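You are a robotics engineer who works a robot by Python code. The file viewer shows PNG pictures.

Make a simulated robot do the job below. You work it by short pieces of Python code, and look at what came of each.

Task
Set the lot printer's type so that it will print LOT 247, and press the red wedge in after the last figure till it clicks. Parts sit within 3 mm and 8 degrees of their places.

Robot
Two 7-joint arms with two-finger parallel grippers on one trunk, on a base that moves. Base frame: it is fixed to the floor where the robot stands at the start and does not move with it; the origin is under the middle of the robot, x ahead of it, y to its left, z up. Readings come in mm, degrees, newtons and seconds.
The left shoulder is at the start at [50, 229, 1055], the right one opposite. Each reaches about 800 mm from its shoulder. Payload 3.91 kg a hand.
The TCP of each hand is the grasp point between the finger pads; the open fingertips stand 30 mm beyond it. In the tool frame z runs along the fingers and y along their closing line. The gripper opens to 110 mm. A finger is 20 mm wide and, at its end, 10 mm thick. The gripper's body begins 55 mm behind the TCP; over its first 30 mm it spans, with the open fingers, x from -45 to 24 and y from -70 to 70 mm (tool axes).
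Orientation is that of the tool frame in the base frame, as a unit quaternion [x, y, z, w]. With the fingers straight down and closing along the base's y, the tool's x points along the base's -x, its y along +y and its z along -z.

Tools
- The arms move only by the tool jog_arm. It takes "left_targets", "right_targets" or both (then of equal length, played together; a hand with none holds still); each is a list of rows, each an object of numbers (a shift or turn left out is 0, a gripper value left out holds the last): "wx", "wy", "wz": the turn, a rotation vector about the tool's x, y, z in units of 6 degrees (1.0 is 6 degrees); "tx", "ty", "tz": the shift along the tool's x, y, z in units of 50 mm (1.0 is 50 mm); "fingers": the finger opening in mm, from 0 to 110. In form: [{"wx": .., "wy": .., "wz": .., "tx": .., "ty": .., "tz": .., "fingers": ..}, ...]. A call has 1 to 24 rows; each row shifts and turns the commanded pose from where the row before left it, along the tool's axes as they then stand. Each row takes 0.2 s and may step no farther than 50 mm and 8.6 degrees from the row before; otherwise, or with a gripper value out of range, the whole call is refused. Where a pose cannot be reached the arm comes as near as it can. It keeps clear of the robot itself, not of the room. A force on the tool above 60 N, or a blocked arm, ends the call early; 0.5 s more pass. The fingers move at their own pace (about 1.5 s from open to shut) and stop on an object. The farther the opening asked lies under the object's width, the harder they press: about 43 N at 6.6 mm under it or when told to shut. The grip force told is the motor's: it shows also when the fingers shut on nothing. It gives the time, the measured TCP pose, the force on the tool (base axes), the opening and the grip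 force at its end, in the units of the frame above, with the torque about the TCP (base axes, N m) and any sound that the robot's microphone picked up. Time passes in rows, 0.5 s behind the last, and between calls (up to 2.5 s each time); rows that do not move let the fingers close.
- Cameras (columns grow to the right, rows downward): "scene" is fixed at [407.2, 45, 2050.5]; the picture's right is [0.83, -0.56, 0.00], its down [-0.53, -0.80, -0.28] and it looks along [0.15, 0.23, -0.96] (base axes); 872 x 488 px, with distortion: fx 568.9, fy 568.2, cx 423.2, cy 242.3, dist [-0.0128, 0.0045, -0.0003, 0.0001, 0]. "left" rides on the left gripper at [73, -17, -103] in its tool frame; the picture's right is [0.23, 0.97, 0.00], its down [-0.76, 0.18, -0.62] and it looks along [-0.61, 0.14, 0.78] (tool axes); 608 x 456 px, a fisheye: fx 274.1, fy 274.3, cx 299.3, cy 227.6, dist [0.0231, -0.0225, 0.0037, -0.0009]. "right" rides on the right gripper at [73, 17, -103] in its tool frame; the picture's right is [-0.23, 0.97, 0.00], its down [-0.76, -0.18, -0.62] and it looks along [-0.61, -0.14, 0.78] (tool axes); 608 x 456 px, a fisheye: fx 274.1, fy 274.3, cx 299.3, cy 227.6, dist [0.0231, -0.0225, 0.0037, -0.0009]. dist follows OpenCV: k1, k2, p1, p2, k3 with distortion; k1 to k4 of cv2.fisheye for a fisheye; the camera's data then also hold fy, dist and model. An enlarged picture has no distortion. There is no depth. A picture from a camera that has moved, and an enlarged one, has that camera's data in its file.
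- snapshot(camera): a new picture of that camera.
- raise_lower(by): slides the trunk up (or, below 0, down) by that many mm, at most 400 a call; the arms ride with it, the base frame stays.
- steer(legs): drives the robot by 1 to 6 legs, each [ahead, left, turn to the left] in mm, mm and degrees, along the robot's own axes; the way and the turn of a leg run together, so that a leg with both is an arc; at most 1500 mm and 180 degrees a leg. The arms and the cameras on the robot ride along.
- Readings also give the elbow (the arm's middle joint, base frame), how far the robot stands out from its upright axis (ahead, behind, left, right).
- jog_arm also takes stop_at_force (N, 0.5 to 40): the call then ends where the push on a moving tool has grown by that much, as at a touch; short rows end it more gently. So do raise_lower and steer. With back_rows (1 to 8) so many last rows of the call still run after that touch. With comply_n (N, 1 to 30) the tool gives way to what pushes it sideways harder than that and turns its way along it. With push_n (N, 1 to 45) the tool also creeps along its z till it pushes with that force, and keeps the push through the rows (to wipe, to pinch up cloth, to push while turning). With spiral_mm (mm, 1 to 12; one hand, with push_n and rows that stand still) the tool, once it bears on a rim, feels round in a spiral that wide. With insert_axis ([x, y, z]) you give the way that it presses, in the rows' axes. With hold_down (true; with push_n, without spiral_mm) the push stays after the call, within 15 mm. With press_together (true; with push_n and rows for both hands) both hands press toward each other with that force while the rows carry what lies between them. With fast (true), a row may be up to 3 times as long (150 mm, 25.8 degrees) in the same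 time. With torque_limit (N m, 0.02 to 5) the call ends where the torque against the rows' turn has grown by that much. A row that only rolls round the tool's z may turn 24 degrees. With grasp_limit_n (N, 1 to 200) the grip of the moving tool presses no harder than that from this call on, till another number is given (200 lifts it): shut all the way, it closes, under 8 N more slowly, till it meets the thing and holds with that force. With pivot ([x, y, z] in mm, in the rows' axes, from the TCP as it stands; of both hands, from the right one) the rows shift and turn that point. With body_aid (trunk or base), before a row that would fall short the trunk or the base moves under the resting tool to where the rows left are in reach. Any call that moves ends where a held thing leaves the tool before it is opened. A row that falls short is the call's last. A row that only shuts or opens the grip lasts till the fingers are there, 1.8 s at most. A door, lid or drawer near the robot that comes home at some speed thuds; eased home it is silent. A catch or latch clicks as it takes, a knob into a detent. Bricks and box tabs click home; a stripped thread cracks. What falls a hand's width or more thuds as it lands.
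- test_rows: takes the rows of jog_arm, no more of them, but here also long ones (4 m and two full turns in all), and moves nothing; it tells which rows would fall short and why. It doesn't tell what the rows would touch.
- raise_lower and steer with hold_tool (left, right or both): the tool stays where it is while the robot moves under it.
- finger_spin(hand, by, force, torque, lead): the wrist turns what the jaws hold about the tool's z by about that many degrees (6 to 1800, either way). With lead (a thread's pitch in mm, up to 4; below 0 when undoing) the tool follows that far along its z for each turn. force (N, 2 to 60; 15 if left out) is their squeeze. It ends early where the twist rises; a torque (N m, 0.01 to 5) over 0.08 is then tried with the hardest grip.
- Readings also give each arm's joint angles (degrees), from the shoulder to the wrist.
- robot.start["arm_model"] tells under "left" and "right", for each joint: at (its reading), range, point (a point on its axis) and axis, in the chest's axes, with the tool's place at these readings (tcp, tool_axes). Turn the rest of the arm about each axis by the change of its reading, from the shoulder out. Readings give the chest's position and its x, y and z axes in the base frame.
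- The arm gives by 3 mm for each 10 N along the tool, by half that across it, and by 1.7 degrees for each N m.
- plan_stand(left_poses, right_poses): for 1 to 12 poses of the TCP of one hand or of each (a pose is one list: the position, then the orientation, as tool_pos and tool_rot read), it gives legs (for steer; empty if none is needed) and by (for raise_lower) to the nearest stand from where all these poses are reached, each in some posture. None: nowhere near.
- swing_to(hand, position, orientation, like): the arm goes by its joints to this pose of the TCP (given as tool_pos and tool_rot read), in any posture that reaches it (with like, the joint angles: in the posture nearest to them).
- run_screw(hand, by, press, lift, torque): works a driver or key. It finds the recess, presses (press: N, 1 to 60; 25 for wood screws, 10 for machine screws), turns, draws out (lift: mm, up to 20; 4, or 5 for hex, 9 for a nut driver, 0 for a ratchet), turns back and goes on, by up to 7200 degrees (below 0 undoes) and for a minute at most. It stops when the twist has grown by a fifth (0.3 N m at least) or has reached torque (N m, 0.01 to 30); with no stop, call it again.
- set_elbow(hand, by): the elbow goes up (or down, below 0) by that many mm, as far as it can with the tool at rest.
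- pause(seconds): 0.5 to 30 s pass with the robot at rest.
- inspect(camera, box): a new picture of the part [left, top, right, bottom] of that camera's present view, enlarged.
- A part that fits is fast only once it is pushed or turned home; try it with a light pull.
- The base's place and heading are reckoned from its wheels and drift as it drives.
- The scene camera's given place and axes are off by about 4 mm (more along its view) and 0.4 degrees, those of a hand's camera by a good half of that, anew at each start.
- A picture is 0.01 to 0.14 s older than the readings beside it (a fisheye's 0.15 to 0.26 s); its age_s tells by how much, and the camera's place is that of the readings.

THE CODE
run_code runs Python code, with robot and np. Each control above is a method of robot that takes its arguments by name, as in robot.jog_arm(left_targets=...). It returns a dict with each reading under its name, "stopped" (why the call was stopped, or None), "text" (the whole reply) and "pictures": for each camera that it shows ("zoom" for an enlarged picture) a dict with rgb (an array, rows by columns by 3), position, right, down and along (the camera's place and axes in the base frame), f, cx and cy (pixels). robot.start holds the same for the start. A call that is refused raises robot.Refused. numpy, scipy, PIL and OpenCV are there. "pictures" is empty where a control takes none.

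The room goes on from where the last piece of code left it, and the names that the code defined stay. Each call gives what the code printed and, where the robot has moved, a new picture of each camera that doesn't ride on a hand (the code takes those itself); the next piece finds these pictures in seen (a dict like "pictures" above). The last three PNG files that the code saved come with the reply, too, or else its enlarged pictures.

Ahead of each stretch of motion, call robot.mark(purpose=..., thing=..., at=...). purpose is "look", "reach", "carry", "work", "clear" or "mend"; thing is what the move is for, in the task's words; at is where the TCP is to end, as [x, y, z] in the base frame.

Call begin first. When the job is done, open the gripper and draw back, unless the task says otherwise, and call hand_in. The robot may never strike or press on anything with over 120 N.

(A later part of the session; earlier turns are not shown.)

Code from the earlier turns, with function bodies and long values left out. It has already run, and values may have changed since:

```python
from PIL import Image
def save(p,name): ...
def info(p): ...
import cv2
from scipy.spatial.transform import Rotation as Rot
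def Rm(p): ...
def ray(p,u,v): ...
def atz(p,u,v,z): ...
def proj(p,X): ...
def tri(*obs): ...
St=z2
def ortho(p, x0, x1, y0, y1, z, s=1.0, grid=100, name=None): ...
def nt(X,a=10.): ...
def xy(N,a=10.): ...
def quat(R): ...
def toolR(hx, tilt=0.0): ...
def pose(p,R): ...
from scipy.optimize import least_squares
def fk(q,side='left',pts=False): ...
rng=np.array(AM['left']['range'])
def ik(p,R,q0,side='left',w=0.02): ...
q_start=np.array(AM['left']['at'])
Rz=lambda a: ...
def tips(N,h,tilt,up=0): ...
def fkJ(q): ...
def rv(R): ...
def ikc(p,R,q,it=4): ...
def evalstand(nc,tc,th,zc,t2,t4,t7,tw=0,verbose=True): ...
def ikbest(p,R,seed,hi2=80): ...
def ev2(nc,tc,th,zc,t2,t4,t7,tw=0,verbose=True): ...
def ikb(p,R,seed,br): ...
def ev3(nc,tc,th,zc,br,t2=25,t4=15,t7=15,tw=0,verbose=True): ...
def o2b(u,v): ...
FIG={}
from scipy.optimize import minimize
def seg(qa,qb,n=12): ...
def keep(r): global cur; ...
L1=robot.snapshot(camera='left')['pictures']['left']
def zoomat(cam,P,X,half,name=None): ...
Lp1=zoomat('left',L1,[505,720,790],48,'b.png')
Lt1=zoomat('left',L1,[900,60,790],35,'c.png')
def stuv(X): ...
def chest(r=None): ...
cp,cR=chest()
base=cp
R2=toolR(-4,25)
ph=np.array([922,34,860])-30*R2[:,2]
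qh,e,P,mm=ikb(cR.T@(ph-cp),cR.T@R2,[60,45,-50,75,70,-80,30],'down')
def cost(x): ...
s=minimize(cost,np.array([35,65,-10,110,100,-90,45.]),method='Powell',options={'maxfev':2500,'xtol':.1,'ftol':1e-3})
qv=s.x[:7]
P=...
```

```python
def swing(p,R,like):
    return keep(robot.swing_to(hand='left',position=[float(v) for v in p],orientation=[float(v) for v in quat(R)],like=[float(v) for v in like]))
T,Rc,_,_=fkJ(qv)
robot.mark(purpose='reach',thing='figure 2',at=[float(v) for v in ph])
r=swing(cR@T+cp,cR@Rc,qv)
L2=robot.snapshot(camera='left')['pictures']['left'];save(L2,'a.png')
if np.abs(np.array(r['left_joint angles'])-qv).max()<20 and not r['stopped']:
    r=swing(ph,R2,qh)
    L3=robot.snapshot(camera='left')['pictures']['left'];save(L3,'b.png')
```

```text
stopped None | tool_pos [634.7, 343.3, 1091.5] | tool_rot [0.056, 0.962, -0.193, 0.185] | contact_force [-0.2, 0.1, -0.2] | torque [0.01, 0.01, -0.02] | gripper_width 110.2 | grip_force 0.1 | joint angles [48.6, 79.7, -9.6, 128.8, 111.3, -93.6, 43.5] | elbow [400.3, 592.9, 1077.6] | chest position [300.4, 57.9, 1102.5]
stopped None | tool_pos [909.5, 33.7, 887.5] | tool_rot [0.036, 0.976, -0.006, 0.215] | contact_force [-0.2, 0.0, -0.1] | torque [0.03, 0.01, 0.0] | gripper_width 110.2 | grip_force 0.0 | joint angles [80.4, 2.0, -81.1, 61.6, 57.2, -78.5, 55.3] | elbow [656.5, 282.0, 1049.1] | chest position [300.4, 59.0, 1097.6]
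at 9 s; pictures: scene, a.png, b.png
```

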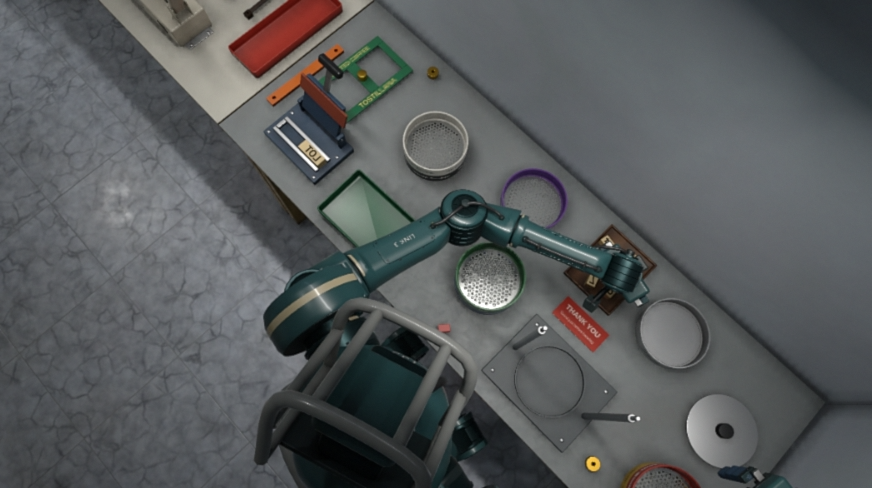

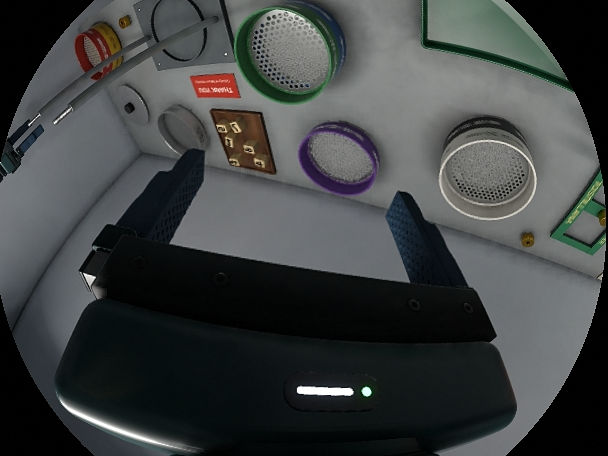

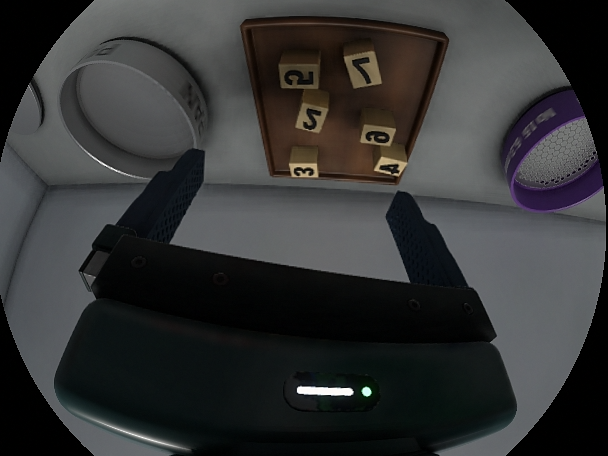

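```python
Lt3=robot.inspect(camera='left',box=[270,35,415,180])['pictures']['zoom'];save(Lt3,'a.png');print(info(Lt3))
Lt3b=robot.inspect(camera='left',box=[278,60,350,140])['pictures']['zoom'];save(Lt3b,'b.png')
Lt3c=robot.inspect(camera='left',box=[350,105,415,180])['pictures']['zoom'];save(Lt3c,'c.png')
```

```text
{'position': array([798. ,  23.8, 949.8]), 'right': array([-0.1,  1. , -0.1]), 'down': array([0.4, 0.1, 0.9]), 'along': array([ 0.9,  0.1, -0.5]), 'f': 830.5, 'cx': 130.4, 'cy': 754.1, 'age_s': 0.195, 'rgb': (608, 608, 3)}
at 9 s; pictures: a.png, b.png, c.png
```

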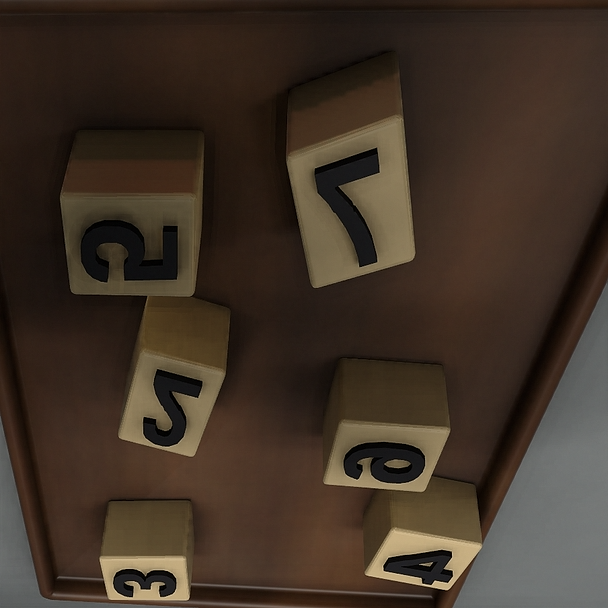

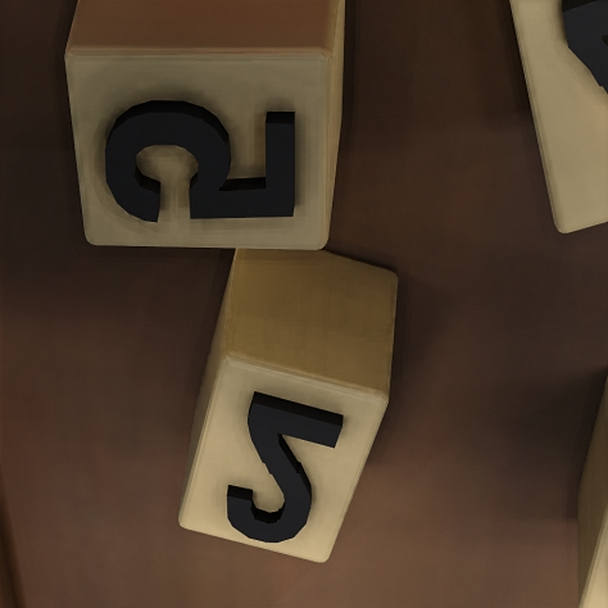

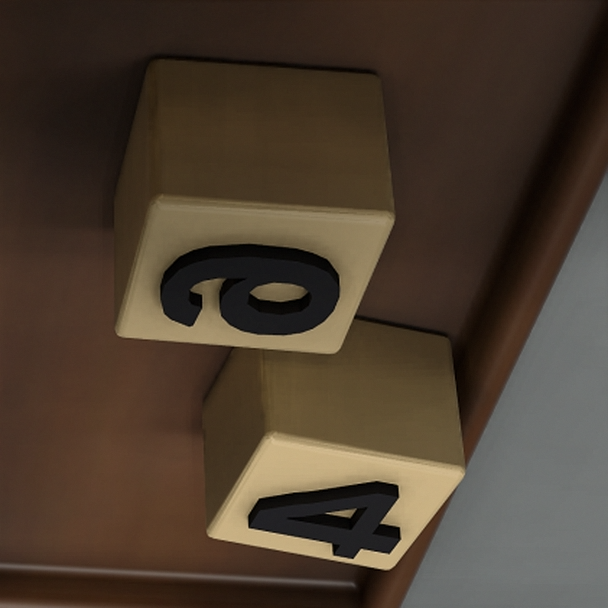

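```python
C3={'5':[(70,294),(61,193),(203,192),(194,296)],'7':[(286,154),(405,114),(415,259),(312,289)],'2':[(194,457),(118,437),(141,348),(224,370)],'4':[(364,573),(392,528),(482,543),(447,591)],'9':[(323,484),(339,421),(451,428),(425,492)]}
for n,k,uv in [('5',0,(225,327)),('5',1,(201,277)),('5',2,(280,277)),('5',3,(301,330)),('7',0,(323,262)),('7',1,(372,247)),('7',2,(421,314)),('7',3,(372,328)),('2',2,(283,363)),('2',3,(343,377))]:
    X,e=tri((Lt3,*C3[n][k]),(Lt1,*uv));X2,e2=tri((Lt3,*C3[n][k]),(St,*stuv(FIG[n][k])));print(n,k,X,np.round(e,1),X2,np.round(e2,1))
def rect(C):
    up=(C[0]+C[1]-C[2]-C[3])/2;w=(C[1]+C[2]-C[0]-C[3])/2
    a1=np.degrees(np.arctan2(up[1],up[0]));a2=(np.degrees(np.arctan2(w[1],w[0]))+90+180)%360-180
    return C.mean(0),round(a1,1),round(a2,1),np.linalg.norm(up).round(2),np.linalg.norm(w).round(2)
for z in (780,785,790):
    for n in C3: print(z,n,*rect(np.array([atz(Lt3,*uv,z) for uv in C3[n]])))
# heights: bottom corners
for n,top,bot,P in [('7',(405,114),(398,52),Lt3),('2',(389,401),(397,272),Lt3b),('9',(395,215),(381,73),Lt3c),('4',(465,467),(450,336),Lt3c)]:
    X=atz(P,*top,785);o,d=ray(P,*bot);s=((X-o)[:2]@d[:2])/(d[:2]@d[:2]);print(n,X,o+s*d)
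```

```text
5 0 [918.8  10.3 775.7] [0.4 0.4] [900.7  10.7 801.9] [1.7 1.7]
5 1 [898.7   7.1 776.3] [0.8 0.8] [880.6   8.  805.1] [1.9 1.9]
5 2 [891.   34.7 779.4] [0.3 0.3] [873.   32.1 812.4] [0.5 0.5]
5 3 [911.9  37.3 778.5] [0.4 0.4] [896.   35.  803.2] [0.4 0.4]
7 0 [882.6  48.6 777.8] [0.4 0.4] [866.8  44.7 807.7] [0.9 0.9]
7 1 [871.5  66.6 780.3] [0.4 0.4] [861.3  62.  799.3] [1.5 1.5]
7 2 [894.3  79.  780.4] [0.3 0.3] [883.5  73.8 798.1] [1.1 1.1]
7 3 [905.   61.3 779.1] [0.5 0.5] [889.8  56.6 803.2] [0.7 0.7]
2 2 [928.1  27.9 776.9] [0.3 0.3] [910.5  26.1 800.9] [1.2 1.2]
2 3 [928.5  48.  778.3] [0.6 0.6] [912.4  44.8 800.2] [0.1 0.1]
780 5 [903.4  22.5 780. ] -79.2 -82.0 27.36 20.98
780 7 [888.   63.8 780. ] -151.6 -151.3 27.03 20.75
780 2 [940.5  36.9 780. ] -3.8 -5.5 27.02 20.31
780 4 [978.4 119.2 780. ] -91.8 -89.6 26.91 21.08
780 9 [944.5  93.6 780. ] -82.5 -81.3 27.13 20.95
785 5 [900.3  22.5 785. ] -79.2 -82.0 26.55 20.37
785 7 [885.4  62.6 785. ] -151.6 -151.3 26.24 20.13
785 2 [936.3  36.5 785. ] -3.8 -5.5 26.23 19.71
785 4 [973.1 116.4 785. ] -91.8 -89.6 26.12 20.46
785 9 [940.2  91.6 785. ] -82.5 -81.3 26.33 20.33
790 5 [897.2  22.5 790. ] -79.2 -82.0 25.75 19.75
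790 7 [882.7  61.4 790. ] -151.6 -151.3 25.44 19.52
790 2 [932.1  36.1 790. ] -3.8 -5.5 25.43 19.12
790 4 [967.8 113.6 790. ] -91.8 -89.6 25.33 19.84
790 9 [935.9  89.5 790. ] -82.5 -81.3 25.53 19.71
7 [869.   65.3 785. ] [869.1  65.2 764. ]
2 [925.   47.7 785. ] [925.   47.7 761.6]
9 [928.5 102.9 785. ] [928.4 103.2 762.4]
4 [962.8 129.2 785. ] [962.7 129.4 762.8]
at 9 s; pictures: none, as the robot has not moved
```

```python
from scipy.interpolate import CubicSpline, PchipInterpolator
from scipy.spatial.transform import RotationSpline, Slerp
def now(): return np.array(cur['left_tool_pos'],float),Rot.from_quat(cur['left_tool_rot']).as_matrix()
def rows_from(poses,start=None,fingers=None):
    p,R=start or now();rows=[]
    for i,(p2,R2_) in enumerate(poses):
        t=R.T@(p2-p)/50;w=np.degrees(Rot.from_matrix(R.T@R2_).as_rotvec())/6
        row=dict(tx=float(t[0]),ty=float(t[1]),tz=float(t[2]),wx=float(w[0]),wy=float(w[1]),wz=float(w[2]))
        if fingers is not None:
            f=fingers[i] if hasattr(fingers,'__len__') else fingers
            if f is not None: row['fingers']=float(f)
        rows.append(row);p,R=p2,R2_
    return rows
def line(p1,R1,step=20,start=None,nmin=1):
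    p,R=start or now();ang=np.degrees(Rot.from_matrix(R.T@R1).magnitude())
    n=max(nmin,int(np.ceil(np.linalg.norm(p1-p)/step)),int(np.ceil(ang/7.5)))
    sl=Slerp([0,1],Rot.from_matrix([R,R1]))
    return [(p+(p1-p)*s,sl(s).as_matrix()) for s in np.linspace(0,1,n+1)[1:]]
def jog(poses,fingers=None,**k):
    return keep(robot.jog_arm(left_targets=rows_from(poses,None,fingers),**k))
def tcp_of(tip,R): return np.array(tip,float)-30*R[:,2]
def tipnow():
    p,R=now();return p+30*R[:,2]
def snapL(name=None):
    p=robot.snapshot(camera='left')['pictures']['left']
    if name: save(p,name)
    return p
R2=toolR(-4.5,25)
tipg=np.array([938.3,36.3,772.]);pre=tipg+np.array([-8,0.6,33])
robot.mark(purpose='reach',thing='figure 2',at=[float(v) for v in tcp_of(tipg,R2)])
r=jog(line(tcp_of(pre,R2),R2,12),fingers=38)
print(tipnow())
L4=snapL('a.png');Lt4=zoomat('left',L4,[936,36,790],60,'b.png')
```

```text
stopped None | tool_pos [917.8, 39.7, 832.6] | tool_rot [0.035, 0.975, -0.007, 0.218] | contact_force [-1.4, 0.3, -0.1] | torque [0.0, 0.01, 0.01] | gripper_width 37.3 | grip_force 0.1 | joint angles [75.3, 1.3, -82.6, 57.4, 53.7, -72.4, 54.1] | elbow [650.1, 281.7, 1020.6] | chest position [300.4, 59.0, 1097.6]
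  TEXT: ["left joints allow a turn about the tool's z of: [230.0, -150.0]"]
[930.5  38.8 805.5]
at 11 s; pictures: scene, a.png, b.png
```

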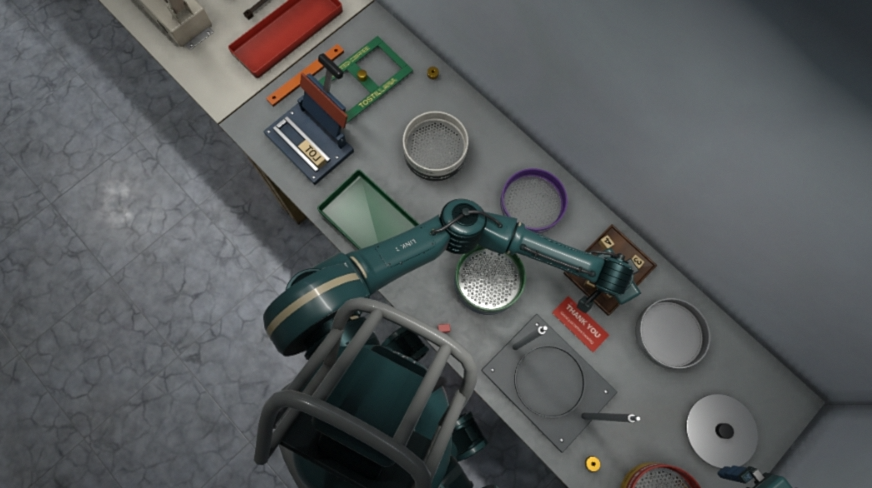

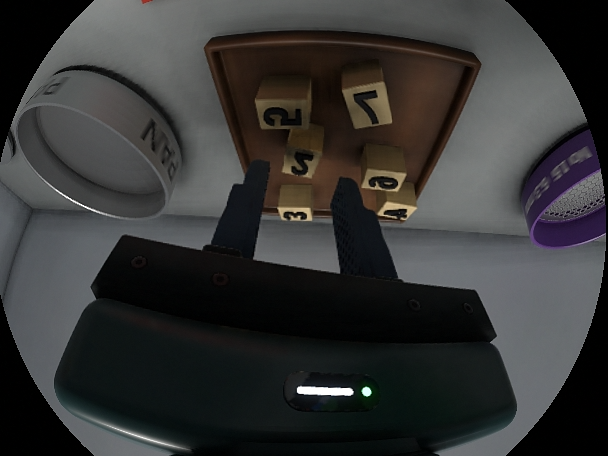

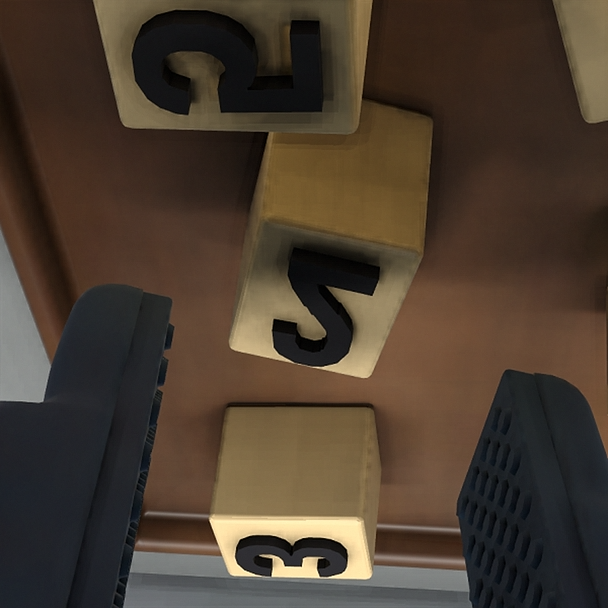

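```python
C4={'2':[(368,379),(228,347),(260,220),(425,252)]}
for k in range(4): print(*tri((Lt4,*C4['2'][k]),(Lt3,*C3['2'][k])),*tri((Lt4,*C4['2'][k]),(Lt1,*proj(Lt1,atz(Lt4,*C4['2'][k],778))[0])) if 0 else '')
print('5',*tri((Lt4,122,128),(Lt3,70,294)),*tri((Lt4,358,134),(Lt3,194,296)))
print('3',*tri((Lt4,210,516),(Lt3,100,555)),*tri((Lt4,364,518),(Lt3,187,556)))
for z in (780,783,786,789): print(z,*rect(np.array([atz(Lt4,*uv,z) for uv in C4['2']])),rect(np.array([atz(Lt3,*uv,z) for uv in C3['2']]))[0])
def draw(P,segs,name,col=(0,255,0),im=None):
    im=np.ascontiguousarray(P['rgb'].copy()) if im is None else im
    for s in segs:
        s=np.array(s,float);pts=np.vstack([np.linspace(s[i],s[i+1],6) for i in range(len(s)-1)])
        uv=proj(P,pts);cv2.polylines(im,[np.round(uv*16).astype(np.int32)],False,col,1,cv2.LINE_AA,4)
    if name: Image.fromarray(im).save(name)
    return im
def fingersegs(w=None,r=None):
    p,R=now();w=cur['left_gripper_width'] if w is None else w;S=[]
    for s in (-1,1):
        y0=s*w/2;y1=s*(w/2+10)
        S.append([p+R@np.array(v) for v in [(10,y0,0),(10,y0,30),(-10,y0,30),(-10,y0,0)]])
        S.append([p+R@np.array(v) for v in [(10,y0,30),(10,y1,30),(10,y1,0)]])
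    return S
Lf4=robot.inspect(camera='left',box=[215,140,395,270])['pictures']['zoom']
draw(Lf4,fingersegs(),'a.png');
Lt4b=robot.inspect(camera='left',box=[330,50,430,230])['pictures']['zoom'];save(Lt4b,'b.png')
```

```text
[948.1  45.6 787.5] [0.36227084311346947, 0.36227084311346913]
[946.3  26.1 787.3] [0.4086760522072082, 0.40867605220720477]
[918.3  28.  790.4] [0.4186736166614028, 0.41867361666136904]
[921.7  47.4 788. ] [0.7821645765276355, 0.7821645765276468]
5 [911.6  11.6 787. ] [0.44102157541661335, 0.44102157541670844] [906.7  37.1 787. ] [0.4375007850229188, 0.4375007850229038]
3 [989.8  26.4 788.3] [0.6009108789807458, 0.6009108789807289] [985.8  51.4 786.6] [0.4954834474444957, 0.49548344744445055]
780 [943.4  37.8 780. ] -4.8 -3.8 27.12 21.12 [940.5  36.9 780. ]
783 [939.8  37.6 783. ] -4.8 -3.8 26.42 20.57 [938.   36.7 783. ]
786 [936.3  37.4 786. ] -4.8 -3.8 25.71 20.02 [935.4  36.4 786. ]
789 [932.7  37.2 789. ] -4.8 -3.8 25.01 19.47 [932.9  36.2 789. ]
at 11 s; pictures: a.png, b.png
```

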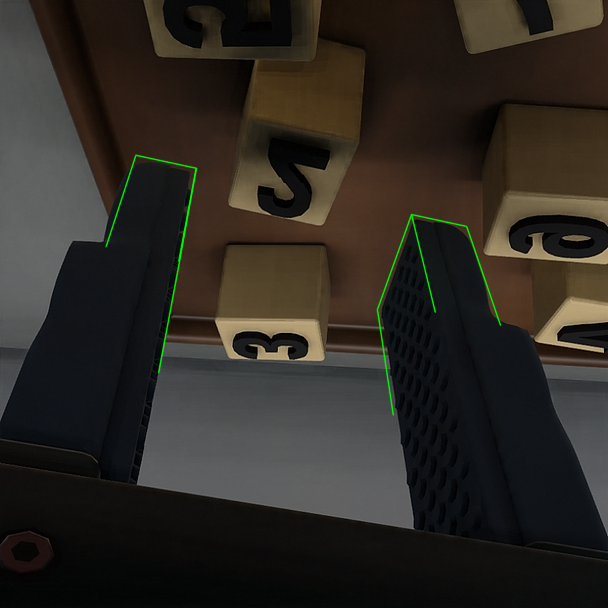

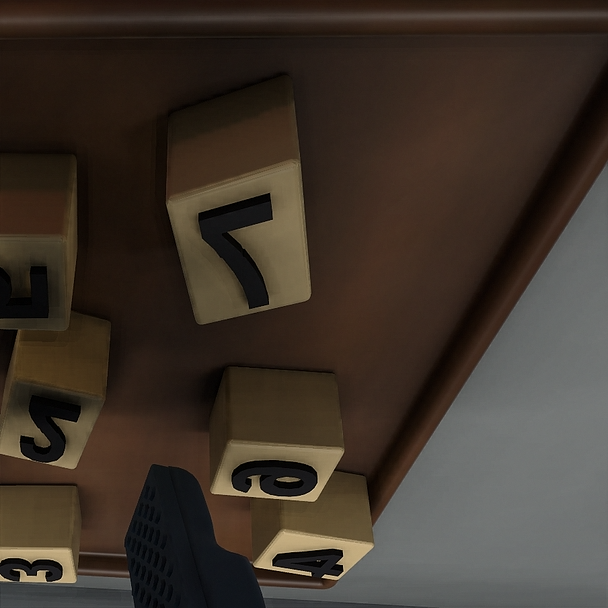

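```python
R2=toolR(-4.4,25)
tipg=np.array([938.3,37.2,773.])
r=jog(line(tcp_of(tipg,R2),R2,8),stop_at_force=8);print(tipnow())
if not r['stopped']:
    r=keep(robot.jog_arm(left_targets=[{'fingers':0}],grasp_limit_n=20));print(tipnow())
L5=snapL('a.png');Lt5=robot.inspect(camera='left',box=[250,110,360,220])['pictures']['zoom'];save(Lt5,'b.png');G2=now()
```

```text
stopped None | tool_pos [926.0, 38.6, 801.0] | tool_rot [0.04, 0.976, -0.012, 0.216] | contact_force [0.1, -0.4, 0.5] | torque [-0.03, -0.02, 0.01] | gripper_width 37.3 | grip_force 0.1 | joint angles [72.5, -1.3, -82.8, 50.6, 52.8, -67.7, 51.1] | elbow [641.7, 265.5, 1005.2] | chest position [300.5, 59.0, 1097.6]
  TEXT: ["left joints allow a turn about the tool's z of: [230.0, -150.0]"]
[938.6  37.4 773.8]
stopped None | tool_pos [925.9, 38.4, 801.2] | tool_rot [0.04, 0.976, -0.012, 0.216] | contact_force [-0.4, 0.1, 0.5] | torque [0.0, 0.0, 0.02] | gripper_width 19.1 | grip_force 16.7 | joint angles [72.5, -1.3, -82.8, 50.7, 52.7, -67.7, 51.1] | elbow [641.7, 265.5, 1005.2] | chest position [300.5, 59.0, 1097.5]
  TEXT: ["left joints allow a turn about the tool's z of: [230.0, -150.0]"]
[938.5  37.2 774. ]
at 14 s; pictures: scene, a.png, b.png
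```

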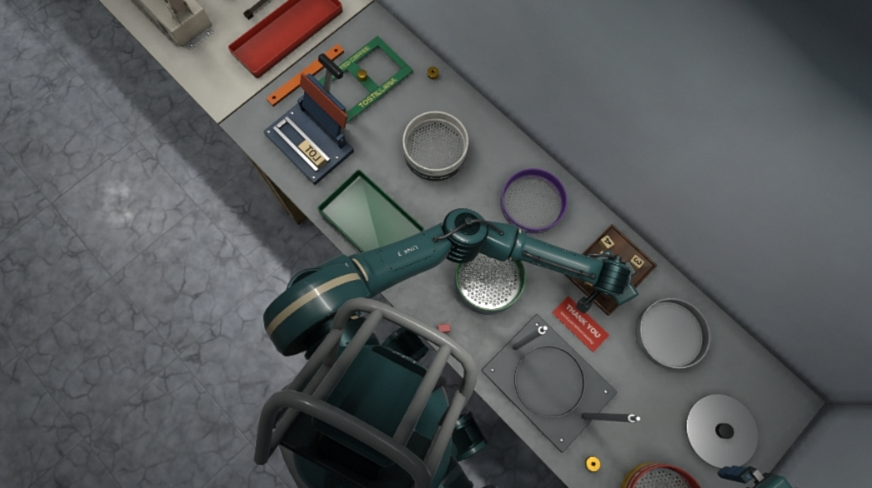

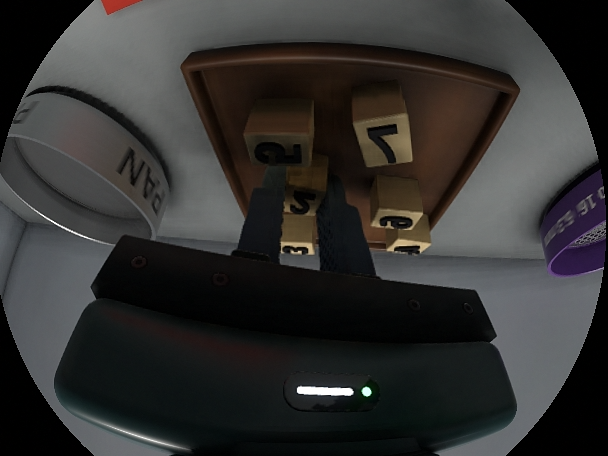

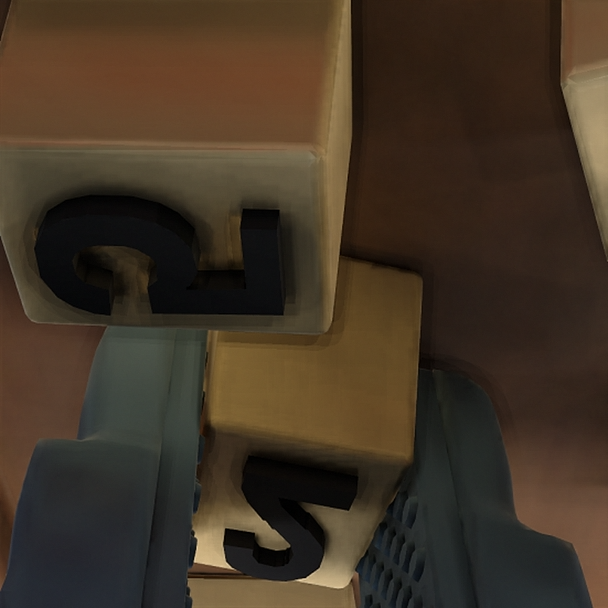

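```python
for n,uv,z in [('LOT near hi',(252,473),800),('LOT far hi',(236,506),800),('rail near hi outer',(331,466),786),('rail far hi outer',(295,518),786),('rail near lo outer',(177,457),786),('rail far lo outer',(153,510),786)]:
    X=atz(Lp1,*uv,z);print(n,X,nt(X))
def spline(W,step=46,start=None,ease=True,nmax=24):
    # W: list of (tip xyz base, heading, tilt); smooth path from the present pose
    p,R=start or now();tip0=p+30*R[:,2]
    hx=-R[:,0];z=R[:,2];y=R[:,1];h0=np.degrees(np.arctan2(-y[0],y[1]));t0=np.degrees(np.arcsin(np.clip(hx[2],-1,1)))
    A=np.array([np.r_[tip0,h0,t0]]+[np.r_[w[0],w[1],w[2]] for w in W],float)
    A[0,3]+=360*np.round((A[1,3]-A[0,3])/360)
    s=np.r_[0,np.cumsum(np.linalg.norm(np.diff(A[:,:3],axis=0),axis=1))]
    f=PchipInterpolator(s,A);u=np.linspace(0,s[-1],400);D=f(u)
    Rs=[toolR(d[3],d[4]) for d in D];Ps=np.array([d[:3]-30*r[:,2] for d,r in zip(D,Rs)])
    dl=np.maximum(np.linalg.norm(np.diff(Ps,axis=0),axis=1)/step,np.hypot(np.diff(D[:,3]),np.diff(D[:,4]))/8.0)
    c=np.r_[0,np.cumsum(dl)]
    n=int(np.ceil(c[-1]+(0.9 if ease else 0)));w=np.ones(n)
    if ease and n>2: w[0]=.55;w[-1]=.55
    cc=np.cumsum(w)/w.sum()*c[-1]
    out=[]
    for d in f(np.interp(cc,c,u)):
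        r=toolR(d[3],d[4]);out.append((d[:3]-30*r[:,2],r))
    return out
def sim(poses,q=None,every=2):
    cp,cR=chest();q=np.array(cur['left_joint angles']) if q is None else q
    for i,(p,R) in enumerate(poses):
        q,e,P=ikc(cR.T@(p-cp),cR.T@R,q)
        if i%every==0 or i==len(poses)-1: print(i,nt(p+30*R[:,2]),q,'e %.1f'%e,'elbow',nt(cR@P[3]+cp),'d %.0f'%np.linalg.norm(P[5]-P[1]))
    return q
B=lambda n,t,z:xy([n,t,z])
path=spline([(B(928,-120,830),-4,25),(B(935,-30,900),-2,25),(B(925,180,935),3,25),(B(810,400,935),8,25),(B(665,540,895),10,25),(B(622,643,838),10,25)],step=48)
print(len(path));sim(path)
print(robot.test_rows(left_targets=rows_from(path))['text'])
```

```text
LOT near hi [489.1 714.  800. ] [605.6 618.2 800. ]
LOT far hi [514.8 722.7 800. ] [632.5 622.3 800. ]
rail near hi outer [462.3 799.4 786. ] [594.1 707.  786. ]
rail far hi outer [505.9 807.9 786. ] [638.6 707.8 786. ]
rail near lo outer [494.1 640.7 786. ] [597.8 545.2 786. ]
rail far lo outer [537.1 650.4 786. ] [641.9 547.3 786. ]
22
0 [ 929.4 -124.9  799.2] [ 74.3   0.  -81.2  54.1  52.8 -71.5  51.7] e 0.0 elbow [ 684.8  155.5 1016.4] d 561
2 [930.7 -81.  874.8] [ 79.7   9.2 -77.1  67.2  56.3 -81.   53. ] e 0.0 elbow [ 698.6  203.7 1046.4] d 530
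4 [936.1   3.7 909.7] [ 81.6  23.  -74.7  79.3  60.3 -84.6  51.7] e 0.0 elbow [ 696.2  278.3 1059.6] d 495
6 [934.4  94.1 928.1] [ 82.1  37.  -73.   88.4  64.2 -85.6  48.8] e 0.0 elbow [ 674.7  350.8 1067.5] d 465
8 [924.  185.5 935. ] [ 81.3  51.  -71.3  95.1  68.  -84.4  44.2] e 0.0 elbow [ 635.6  415.8 1072. ] d 441
10 [892.6 272.  935. ] [ 78.8  66.2 -69.2 102.6  71.9 -81.9  39.6] e 0.0 elbow [ 577.   473.  1076.7] d 413
12 [845.4 351.2 935. ] [ 75.   82.4 -66.8 109.5  77.2 -77.5  33.7] e 0.0 elbow [ 501.2  514.7 1089.7] d 385
14 [788.9 423.7 933.5] [ 70.6  99.4 -66.3 113.9  84.6 -70.   24.6] e 0.0 elbow [ 415.4  533.  1115.8] d 366
16 [720.1 482.7 917.9] [ 68.1 116.5 -72.5 117.6  92.  -59.1  12.9] e 0.0 elbow [ 330.8  523.9 1148.1] d 350
18 [660.5 547.2 892.1] [ 70.2 127.1 -83.4 113.6  99.5 -51.9  -5.2] e 0.0 elbow [ 277.2  505.7 1157.5] d 368
20 [627.6 622.1 851.1] [ 75.8 127.1 -94.9  99.3 106.9 -49.5 -25. ] e 0.0 elbow [ 271.   506.7 1137.7] d 425
21 [622. 643. 838.] [ 78.3 125.8 -98.1  94.1 108.8 -49.6 -30.2] e 0.0 elbow [ 275.3  509.6 1128.2] d 445
every row is in reach
at 14 s; pictures: scene
```

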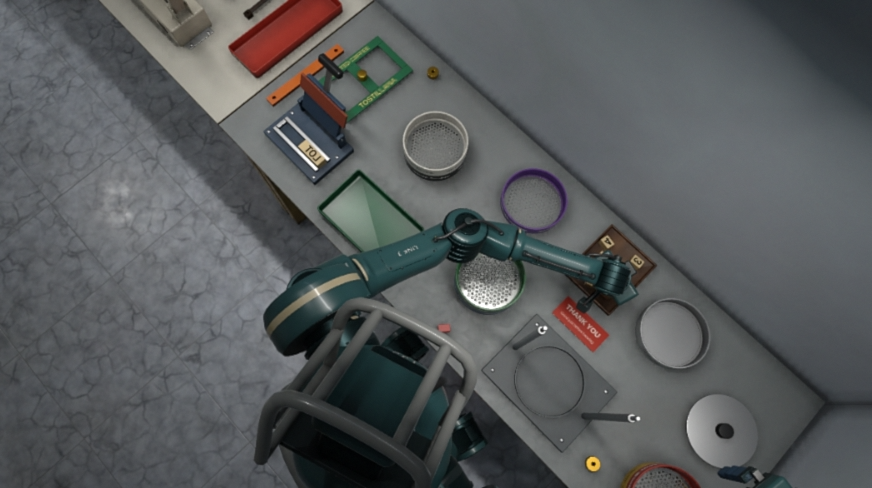

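```python
path=spline([(B(928,-120,830),-4,25),(B(935,-30,900),-2,25),(B(925,180,930),3,25),(B(810,400,930),8,25),(B(662,540,890),10,25),(B(619,647,835),10.5,25)],step=48)
robot.mark(purpose='carry',thing='figure 2',at=[float(v) for v in tcp_of(B(620,647,788),toolR(10,25))])
r=jog(path);print(nt(tipnow()))
L6=snapL('a.png');Lp6=robot.inspect(camera='left',box=[200,60,440,240])['pictures']['zoom'];save(Lp6,'b.png');H6=now()
```

```text
stopped None | tool_pos [482.0, 740.1, 860.9] | tool_rot [-0.092, 0.972, 0.02, 0.214] | contact_force [0.6, 0.2, -0.7] | torque [-0.04, -0.02, -0.02] | gripper_width 19.1 | grip_force 16.3 | joint angles [83.5, 126.7, -100.6, 94.1, 105.0, -51.5, -28.9] | elbow [177.9, 547.1, 1115.6] | chest position [300.3, 59.7, 1100.3]
  TEXT: ["left joints allow a turn about the tool's z of: [140.0, -230.0]"]
[615.8 645.3 833.7]
at 19 s; pictures: scene, a.png, b.png
```

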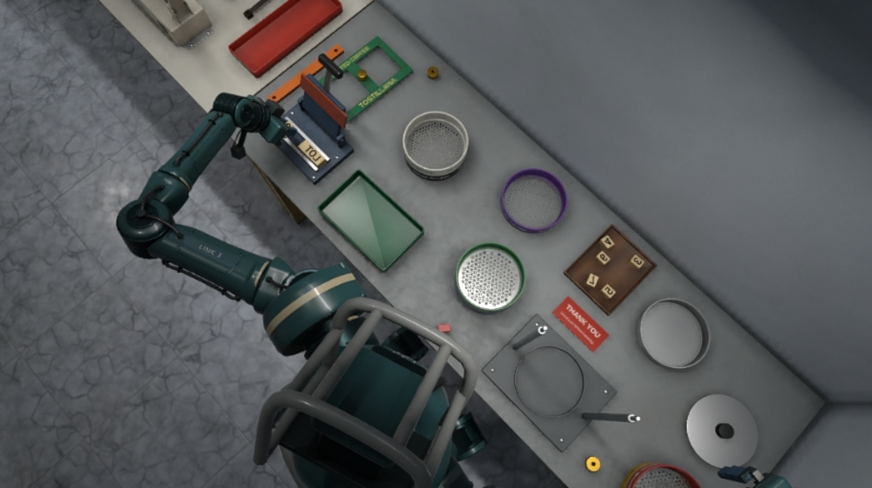

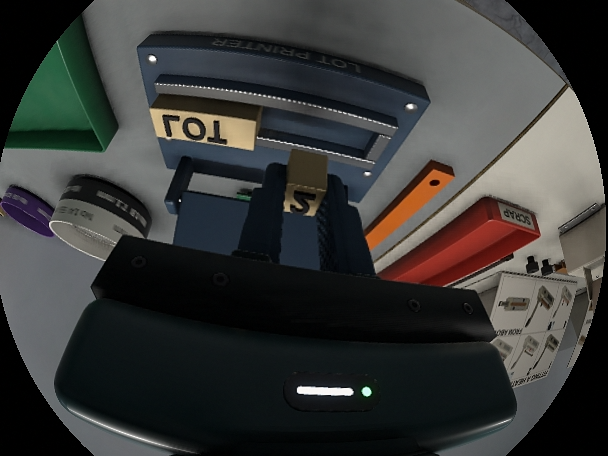

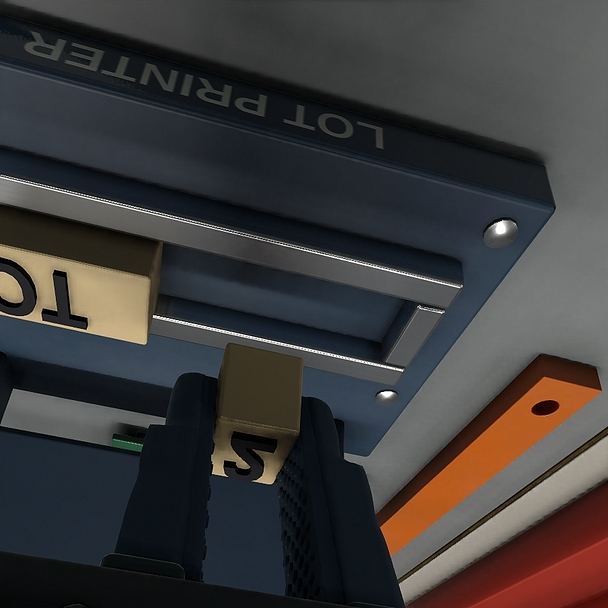

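```python
Za=robot.inspect(camera='left',box=[135,60,285,170])['pictures']['zoom'];save(Za,'a.png')
Zb=robot.inspect(camera='left',box=[250,85,420,190])['pictures']['zoom'];save(Zb,'b.png')
Zc=robot.inspect(camera='left',box=[265,140,345,225])['pictures']['zoom'];save(Zc,'c.png')
```

```text
at 19 s; pictures: a.png, b.png, c.png
```

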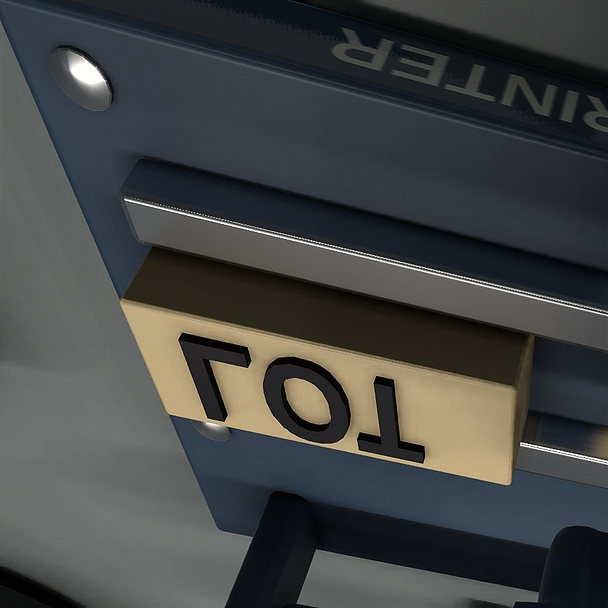

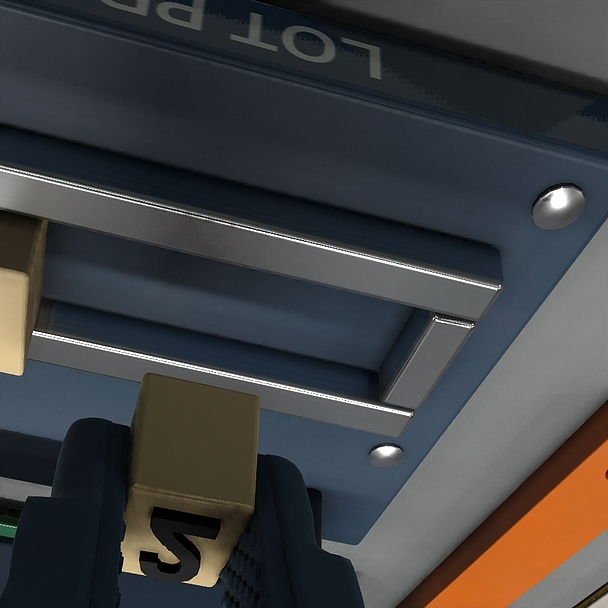

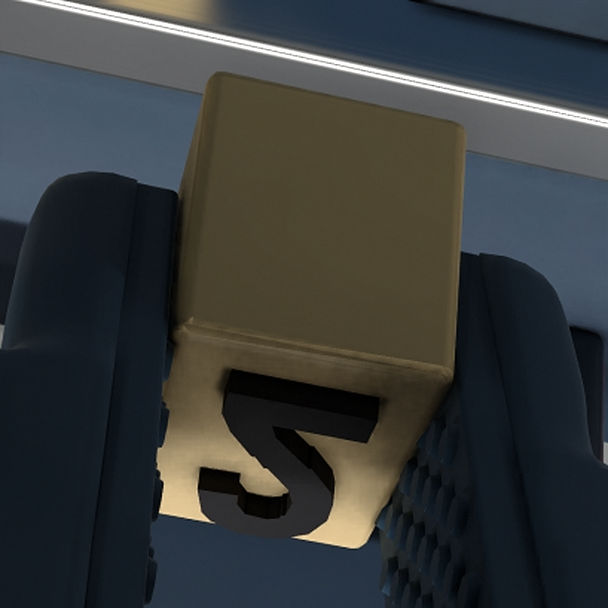

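```python
S6=robot.snapshot(camera='scene')['pictures']['scene']
Zs=robot.inspect(camera='scene',box=[262,100,332,170])['pictures']['zoom'];save(Zs,'a.png')
LOTc=[(120,298),(516,387),(511,486),(169,413)]
for z in (796,798,800,802,804):
    C=np.array([nt(atz(Za,*uv,z)) for uv in LOTc]);print(z,C[:,:2].ravel(),'depth',np.linalg.norm(C[2]-C[1]).round(2),np.linalg.norm(C[3]-C[0]).round(2),'len',np.linalg.norm(C[1]-C[0]).round(2))
for n,a,b in [('screw near hi',(Zb,558,207),(Lp1,336,450)),('screw far hi',(Zb,386,455),(Lp1,278,536)),('screw near lo',(Za,82,79),(Lp1,175,440)),('screw far lo',(Za,215,428),(Lp1,135,527)),('LOT near hi',(Za,516,387),(Lp1,252,473)),('LOT far hi',(Za,511,486),(Lp1,236,506))]:
    X,e=tri(a,b);print(n,nt(X),np.round(e,1))
def fitbox(P,obs,x0,dims,fitH=False,prior=None):
    # obs: {(sx,sy,sz):uv}; box frame: x glyph-up, y left, z up; origin at top-face centre; x0=(pos,R)
    p0,R0_=x0
    def res(x):
        R=R0_@Rot.from_rotvec(np.radians(x[3:6])).as_matrix();H=dims[2]+(x[6] if fitH else 0)
        X=np.array([p0+x[:3]+R@np.array([k[0]*dims[0]/2,k[1]*dims[1]/2,-H*k[2]]) for k in obs])
        r=(proj(P,X)-np.array(list(obs.values()))).ravel()
        return np.r_[r,x[3:6]*(prior or 0.01),x[6]*0.01]
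    s=least_squares(res,np.zeros(7));x=s.x
    return p0+x[:3],R0_@Rot.from_rotvec(np.radians(x[3:6])).as_matrix(),dims[2]+x[6],s.fun[:-4]
p,R=now();Rb0=R@G2[1].T@Rz(-4.4);pb0=p+R@G2[1].T@(np.array([936,37.3,786])-G2[0])
print('expected',nt(pb0),Rot.from_matrix(Rb0).as_euler('ZYX',degrees=True))
obs={(-1,-1,1):(210,69),(-1,1,1):(467,122),(-1,-1,0):(181,322),(-1,1,0):(455,374),(1,1,0):(364,551)}
pb,Rb,H,e=fitbox(Zc,obs,(pb0,Rb0),(26,20,22),True);print(nt(pb),Rot.from_matrix(Rb).as_euler('ZYX',degrees=True),H,e,'in tool',R.T@(pb-p),R.T@(pb0-p))
```

```text
796 [612.5 540.3 610.5 612.8 638.4 613.7 639.9 541. ] depth 27.9 27.42 len 72.51
798 [610.7 541.6 608.7 613.  636.1 613.9 637.6 542.3] depth 27.46 26.99 len 71.37
800 [608.8 543.  606.9 613.2 633.9 614.1 635.3 543.6] depth 27.02 26.56 len 70.23
802 [606.9 544.3 605.  613.4 631.6 614.3 633.  545. ] depth 26.58 26.13 len 69.09
804 [605.1 545.7 603.2 613.6 629.3 614.5 630.7 546.3] depth 26.14 25.7 len 67.95
screw near hi [581.2 705.  780.6] [1. 1.]
screw far hi [655.8 707.2 780.4] [1.2 1.2]
screw near lo [584.8 538.4 780.8] [0.3 0.3]
screw far lo [658.9 540.6 780.5] [0.4 0.4]
LOT near hi [605.1 614.1 803.2] [1.1 1.1]
LOT far hi [631.3 615.8 804.6] [2.2 2.2]
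expected [613.3 645.1 845.7] [11.2  0.1  0.3]
[613.4 646.7 845.8] [11.  -1.1 -0.8] 23.774718104920094 [ 1.1 -0.3 -1.5  0.4 -1.1 -0.3  1.2  0.5  0.4 -0.3] in tool [-2.9  1.4 18. ] [-2.8 -0.2 18.1]
at 19 s; pictures: a.png
```

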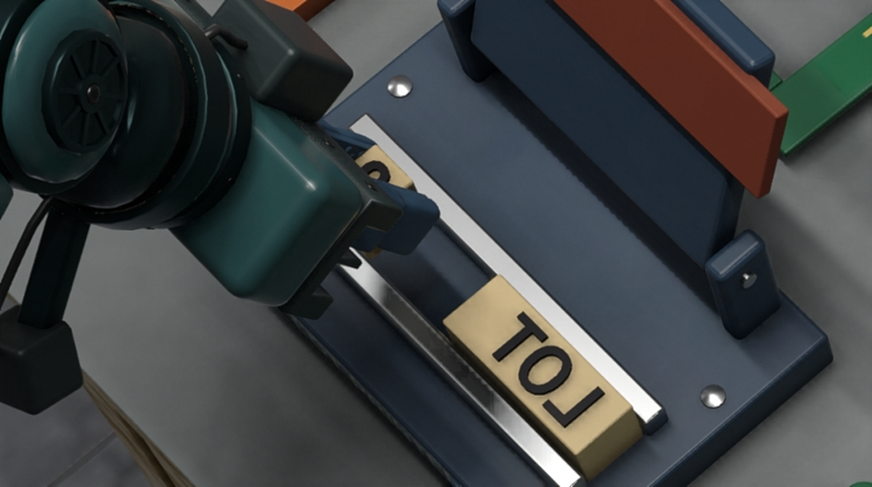

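```python
print('scene: LOT far',nt(atz(Zs,498,274,802.5),11.2),nt(atz(Zs,637,411,802.5),11.2),'near',nt(atz(Zs,442,320,802.5),11.2),'2 far',nt(atz(Zs,375,145,845.8),11.2),nt(atz(Zs,413,182,845.8),11.2))
PA=11.2
def pn(X): return nt(X,PA)
def Pb(n,t,z): return xy([n,t,z],PA)
C=np.array([pn(atz(Za,*uv,802.5)) for uv in LOTc]);print(C,'held',pn(pb))
for z in (785,786,787,788):
    print(z,'near inner',pn(atz(Zb,47,220,z))[:2],pn(atz(Zb,477,320,z))[:2],'near outer',pn(atz(Zb,501,287,z))[:2],'far inner',pn(atz(Zb,35,332,z))[:2],pn(atz(Zb,413,413,z))[:2],'far outer',pn(atz(Zb,399,437,z))[:2],'stop',pn(atz(Zb,434,317,z))[:2],pn(atz(Zb,383,401,z))[:2],pn(atz(Zb,475,324,z))[:2])
print('floor far',pn(atz(Zb,43,300,778.5)),pn(atz(Zb,378,372,778.5)),'stop floor',pn(atz(Zb,413,308,778.5)))
NC=C[:,0].mean();TL=C[1:3,1].mean();print(NC,TL)
p,R=now();off=R.T@(pb-p);Roff=R.T@Rb0
def pose_for(n,t,ztop,off,Rtool): return Pb(n,t,ztop)-Rtool@off,Rtool
Rp=toolR(PA,25.3)
print(Rot.from_matrix(Rp@Roff).as_euler('ZYX',degrees=True))
```

```text
scene: LOT far [646.1 602.8 802.5] [645.4 530.3 802.5] near [620.7 603.4 802.5] 2 far [640.4 646.  845.8] [640.3 626.5 845.8]
[[617.7 531.8 802.5]
 [617.3 600.6 802.5]
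 [643.7 601.  802.5]
 [643.8 531.9 802.5]] held [626.8 633.7 845.8]
785 near inner [619.6 601.3] [619. 689.] near outer [610.3 689.2] far inner [648.8 600.8] [648.  689.2] far outer [656.8 689.8] stop [620.7 680.5] [646.4 681. ] [620.  689.1]
786 near inner [618.8 601.4] [618.2 688.4] near outer [609.6 688.6] far inner [647.8 600.9] [647.  688.6] far outer [655.7 689.2] stop [619.8 680. ] [645.4 680.5] [619.2 688.6]
787 near inner [618.  601.5] [617.3 687.9] near outer [608.8 688.1] far inner [646.7 601. ] [646.  688.1] far outer [654.6 688.7] stop [619.  679.6] [644.3 680. ] [618.4 688.1]
788 near inner [617.2 601.6] [616.5 687.4] near outer [608.1 687.6] far inner [645.7 601.1] [644.9 687.6] far outer [653.5 688.2] stop [618.2 679.1] [643.3 679.6] [617.6 687.5]
floor far [645.5 601.3 778.5] [644.4 679.  778.5] stop floor [625.1 678.3 778.5]
630.6265741618563 600.8007912445414
[11.6 -0.3  0.3]
at 19 s; pictures: none, as the robot has not moved
```

```python
Rp=toolR(PA-0.3,25.0)
r=jog(line(*pose_for(631.2,628,816.5,off,Rp),8))
p,R=now();print('block',pn(p+R@off),Rot.from_matrix(R@Roff).as_euler('ZYX',degrees=True))
L7=snapL();Z7=robot.inspect(camera='left',box=[215,100,400,225])['pictures']['zoom'];save(Z7,'a.png')
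Zs7=robot.inspect(camera='scene',box=[275,110,325,160])['pictures']['zoom'];save(Zs7,'b.png')
```

```text
stopped None | tool_pos [488.4, 735.6, 833.1] | tool_rot [-0.092, 0.972, 0.023, 0.216] | contact_force [-0.3, 0.1, -0.3] | torque [0.02, -0.02, 0.0] | gripper_width 19.1 | grip_force 16.2 | joint angles [84.3, 125.1, -106.0, 94.1, 104.0, -46.2, -28.3] | elbow [184.9, 551.9, 1112.0] | chest position [300.3, 59.8, 1100.3]
  TEXT: ["left joints allow a turn about the tool's z of: [140.0, -230.0]"]
block [632.3 628.1 818. ] [11.2 -0.1  0.6]
at 20 s; pictures: scene, a.png, b.png
```

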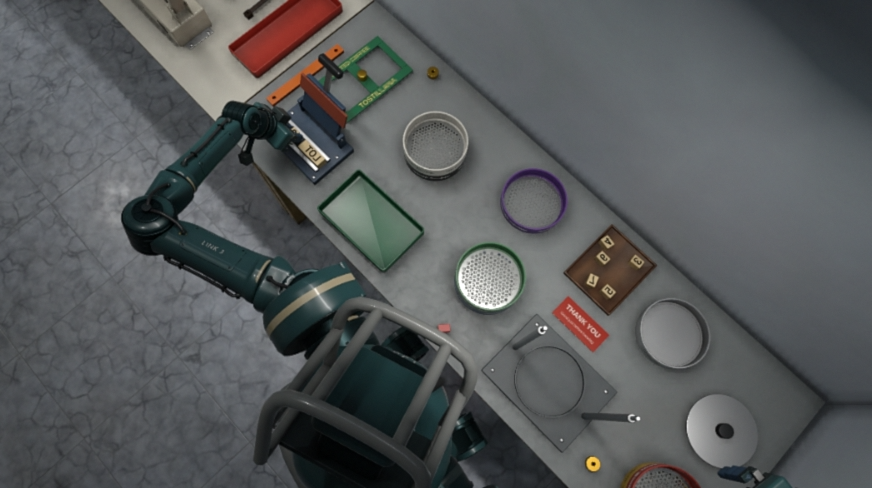

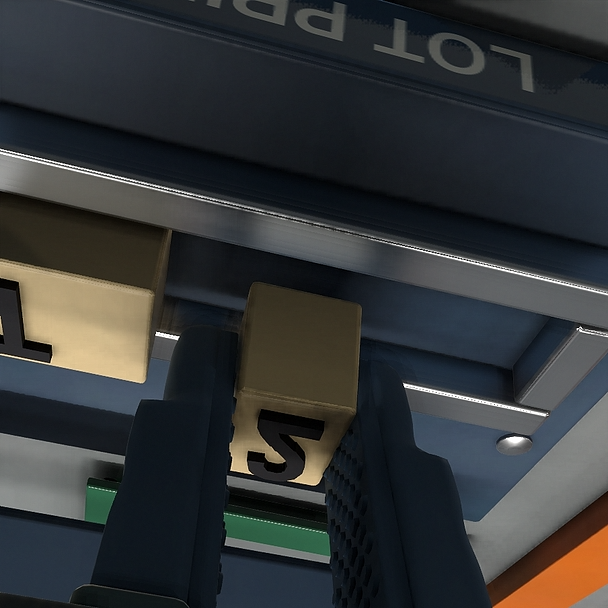

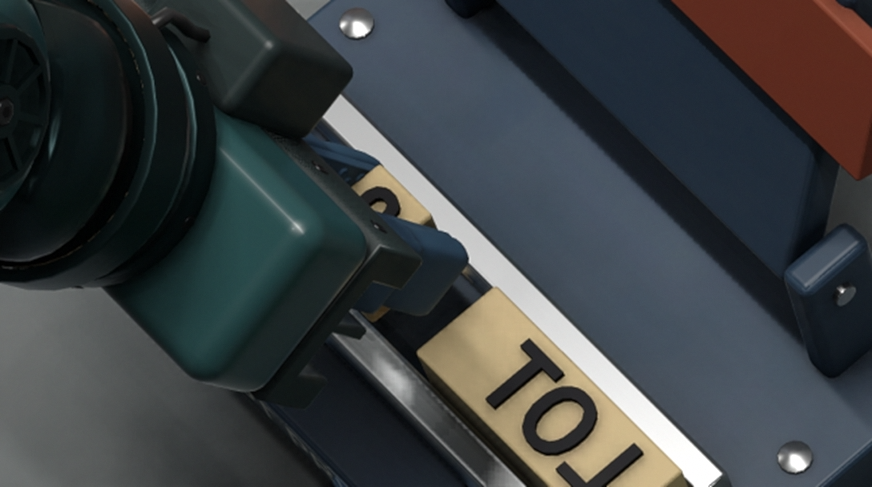

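```python
print('scene LOT far',pn(atz(Zs7,495,286,802.5)),pn(atz(Zs7,683,472,802.5)),'2 far',pn(atz(Zs7,381,164,818)),pn(atz(Zs7,433,215,818)))
print('hand LOT',pn(atz(Z7,154,292,802.5)),pn(atz(Z7,144,384,802.5)),'tri',pn(tri((Z7,154,292),(Za,516,387))[0]),pn(tri((Z7,144,384),(Za,511,486))[0]))
print('hand 2',pn(atz(Z7,236,390,818)),pn(atz(Z7,357,411,818)),pn(atz(Z7,317,486,818)),'bottom',pn(atz(Z7,251,281,794)),pn(atz(Z7,362,305,794)))
print('rail near inner',pn(atz(Z7,171,229,788.5)),pn(atz(Z7,600,328,788.5)),'far inner',pn(atz(Z7,160,335,788.5)),pn(atz(Z7,548,414,788.5)))
```

```text
scene LOT far [646.4 602.6 802.5] [645.6 532.4 802.5] 2 far [645.6 639.3 818. ] [645.4 619.8 818. ]
hand LOT [617.2 601.5 802.5] [644.1 601.3 802.5] tri [616.1 601.2 803.6] [642.  601.3 804. ]
hand 2 [618.5 617.4 818. ] [617.8 637.7 818. ] [644.7 637.7 818. ] bottom [619.  617.5 794. ] [619.1 638.  794. ]
rail near inner [616.5 602.2 788.5] [617.7 684.4 788.5] far inner [645.9 602.4 788.5] [646.3 689.1 788.5]
at 20 s; pictures: none, as the robot has not moved
```

```python
p,R=now()
r=jog(line(p+Pb(0.2,0,-17.5),R,3),stop_at_force=4)
p,R=now();print('block',pn(p+R@off))
Z8=robot.inspect(camera='left',box=[215,100,400,225])['pictures']['zoom'];save(Z8,'a.png')
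```

```text
stopped stopped in row 6 (left hand): the force on the tool changed by as much as was asked; the commanded pose now lies on the row's line, as far along as the tool got | tool_pos [489.2, 736.0, 823.1] | tool_rot [-0.091, 0.971, 0.024, 0.218] | contact_force [1.1, 0.2, 0.8] | torque [-0.02, -0.03, -0.03] | gripper_width 19.1 | grip_force 16.2 | joint angles [85.0, 124.4, -108.1, 93.3, 104.3, -44.5, -29.0] | elbow [184.1, 554.6, 1107.7] | chest position [300.3, 59.8, 1100.3]
  TEXT: ["left joints allow a turn about the tool's z of: [140.0, -230.0]", "stopped in row 6 (left hand): the force on the tool changed by as much as was asked; the commanded pose now lies on the row's line, as far along as the tool got"]
block [633.2 628.4 808.1]
at 22 s; pictures: scene, a.png
```

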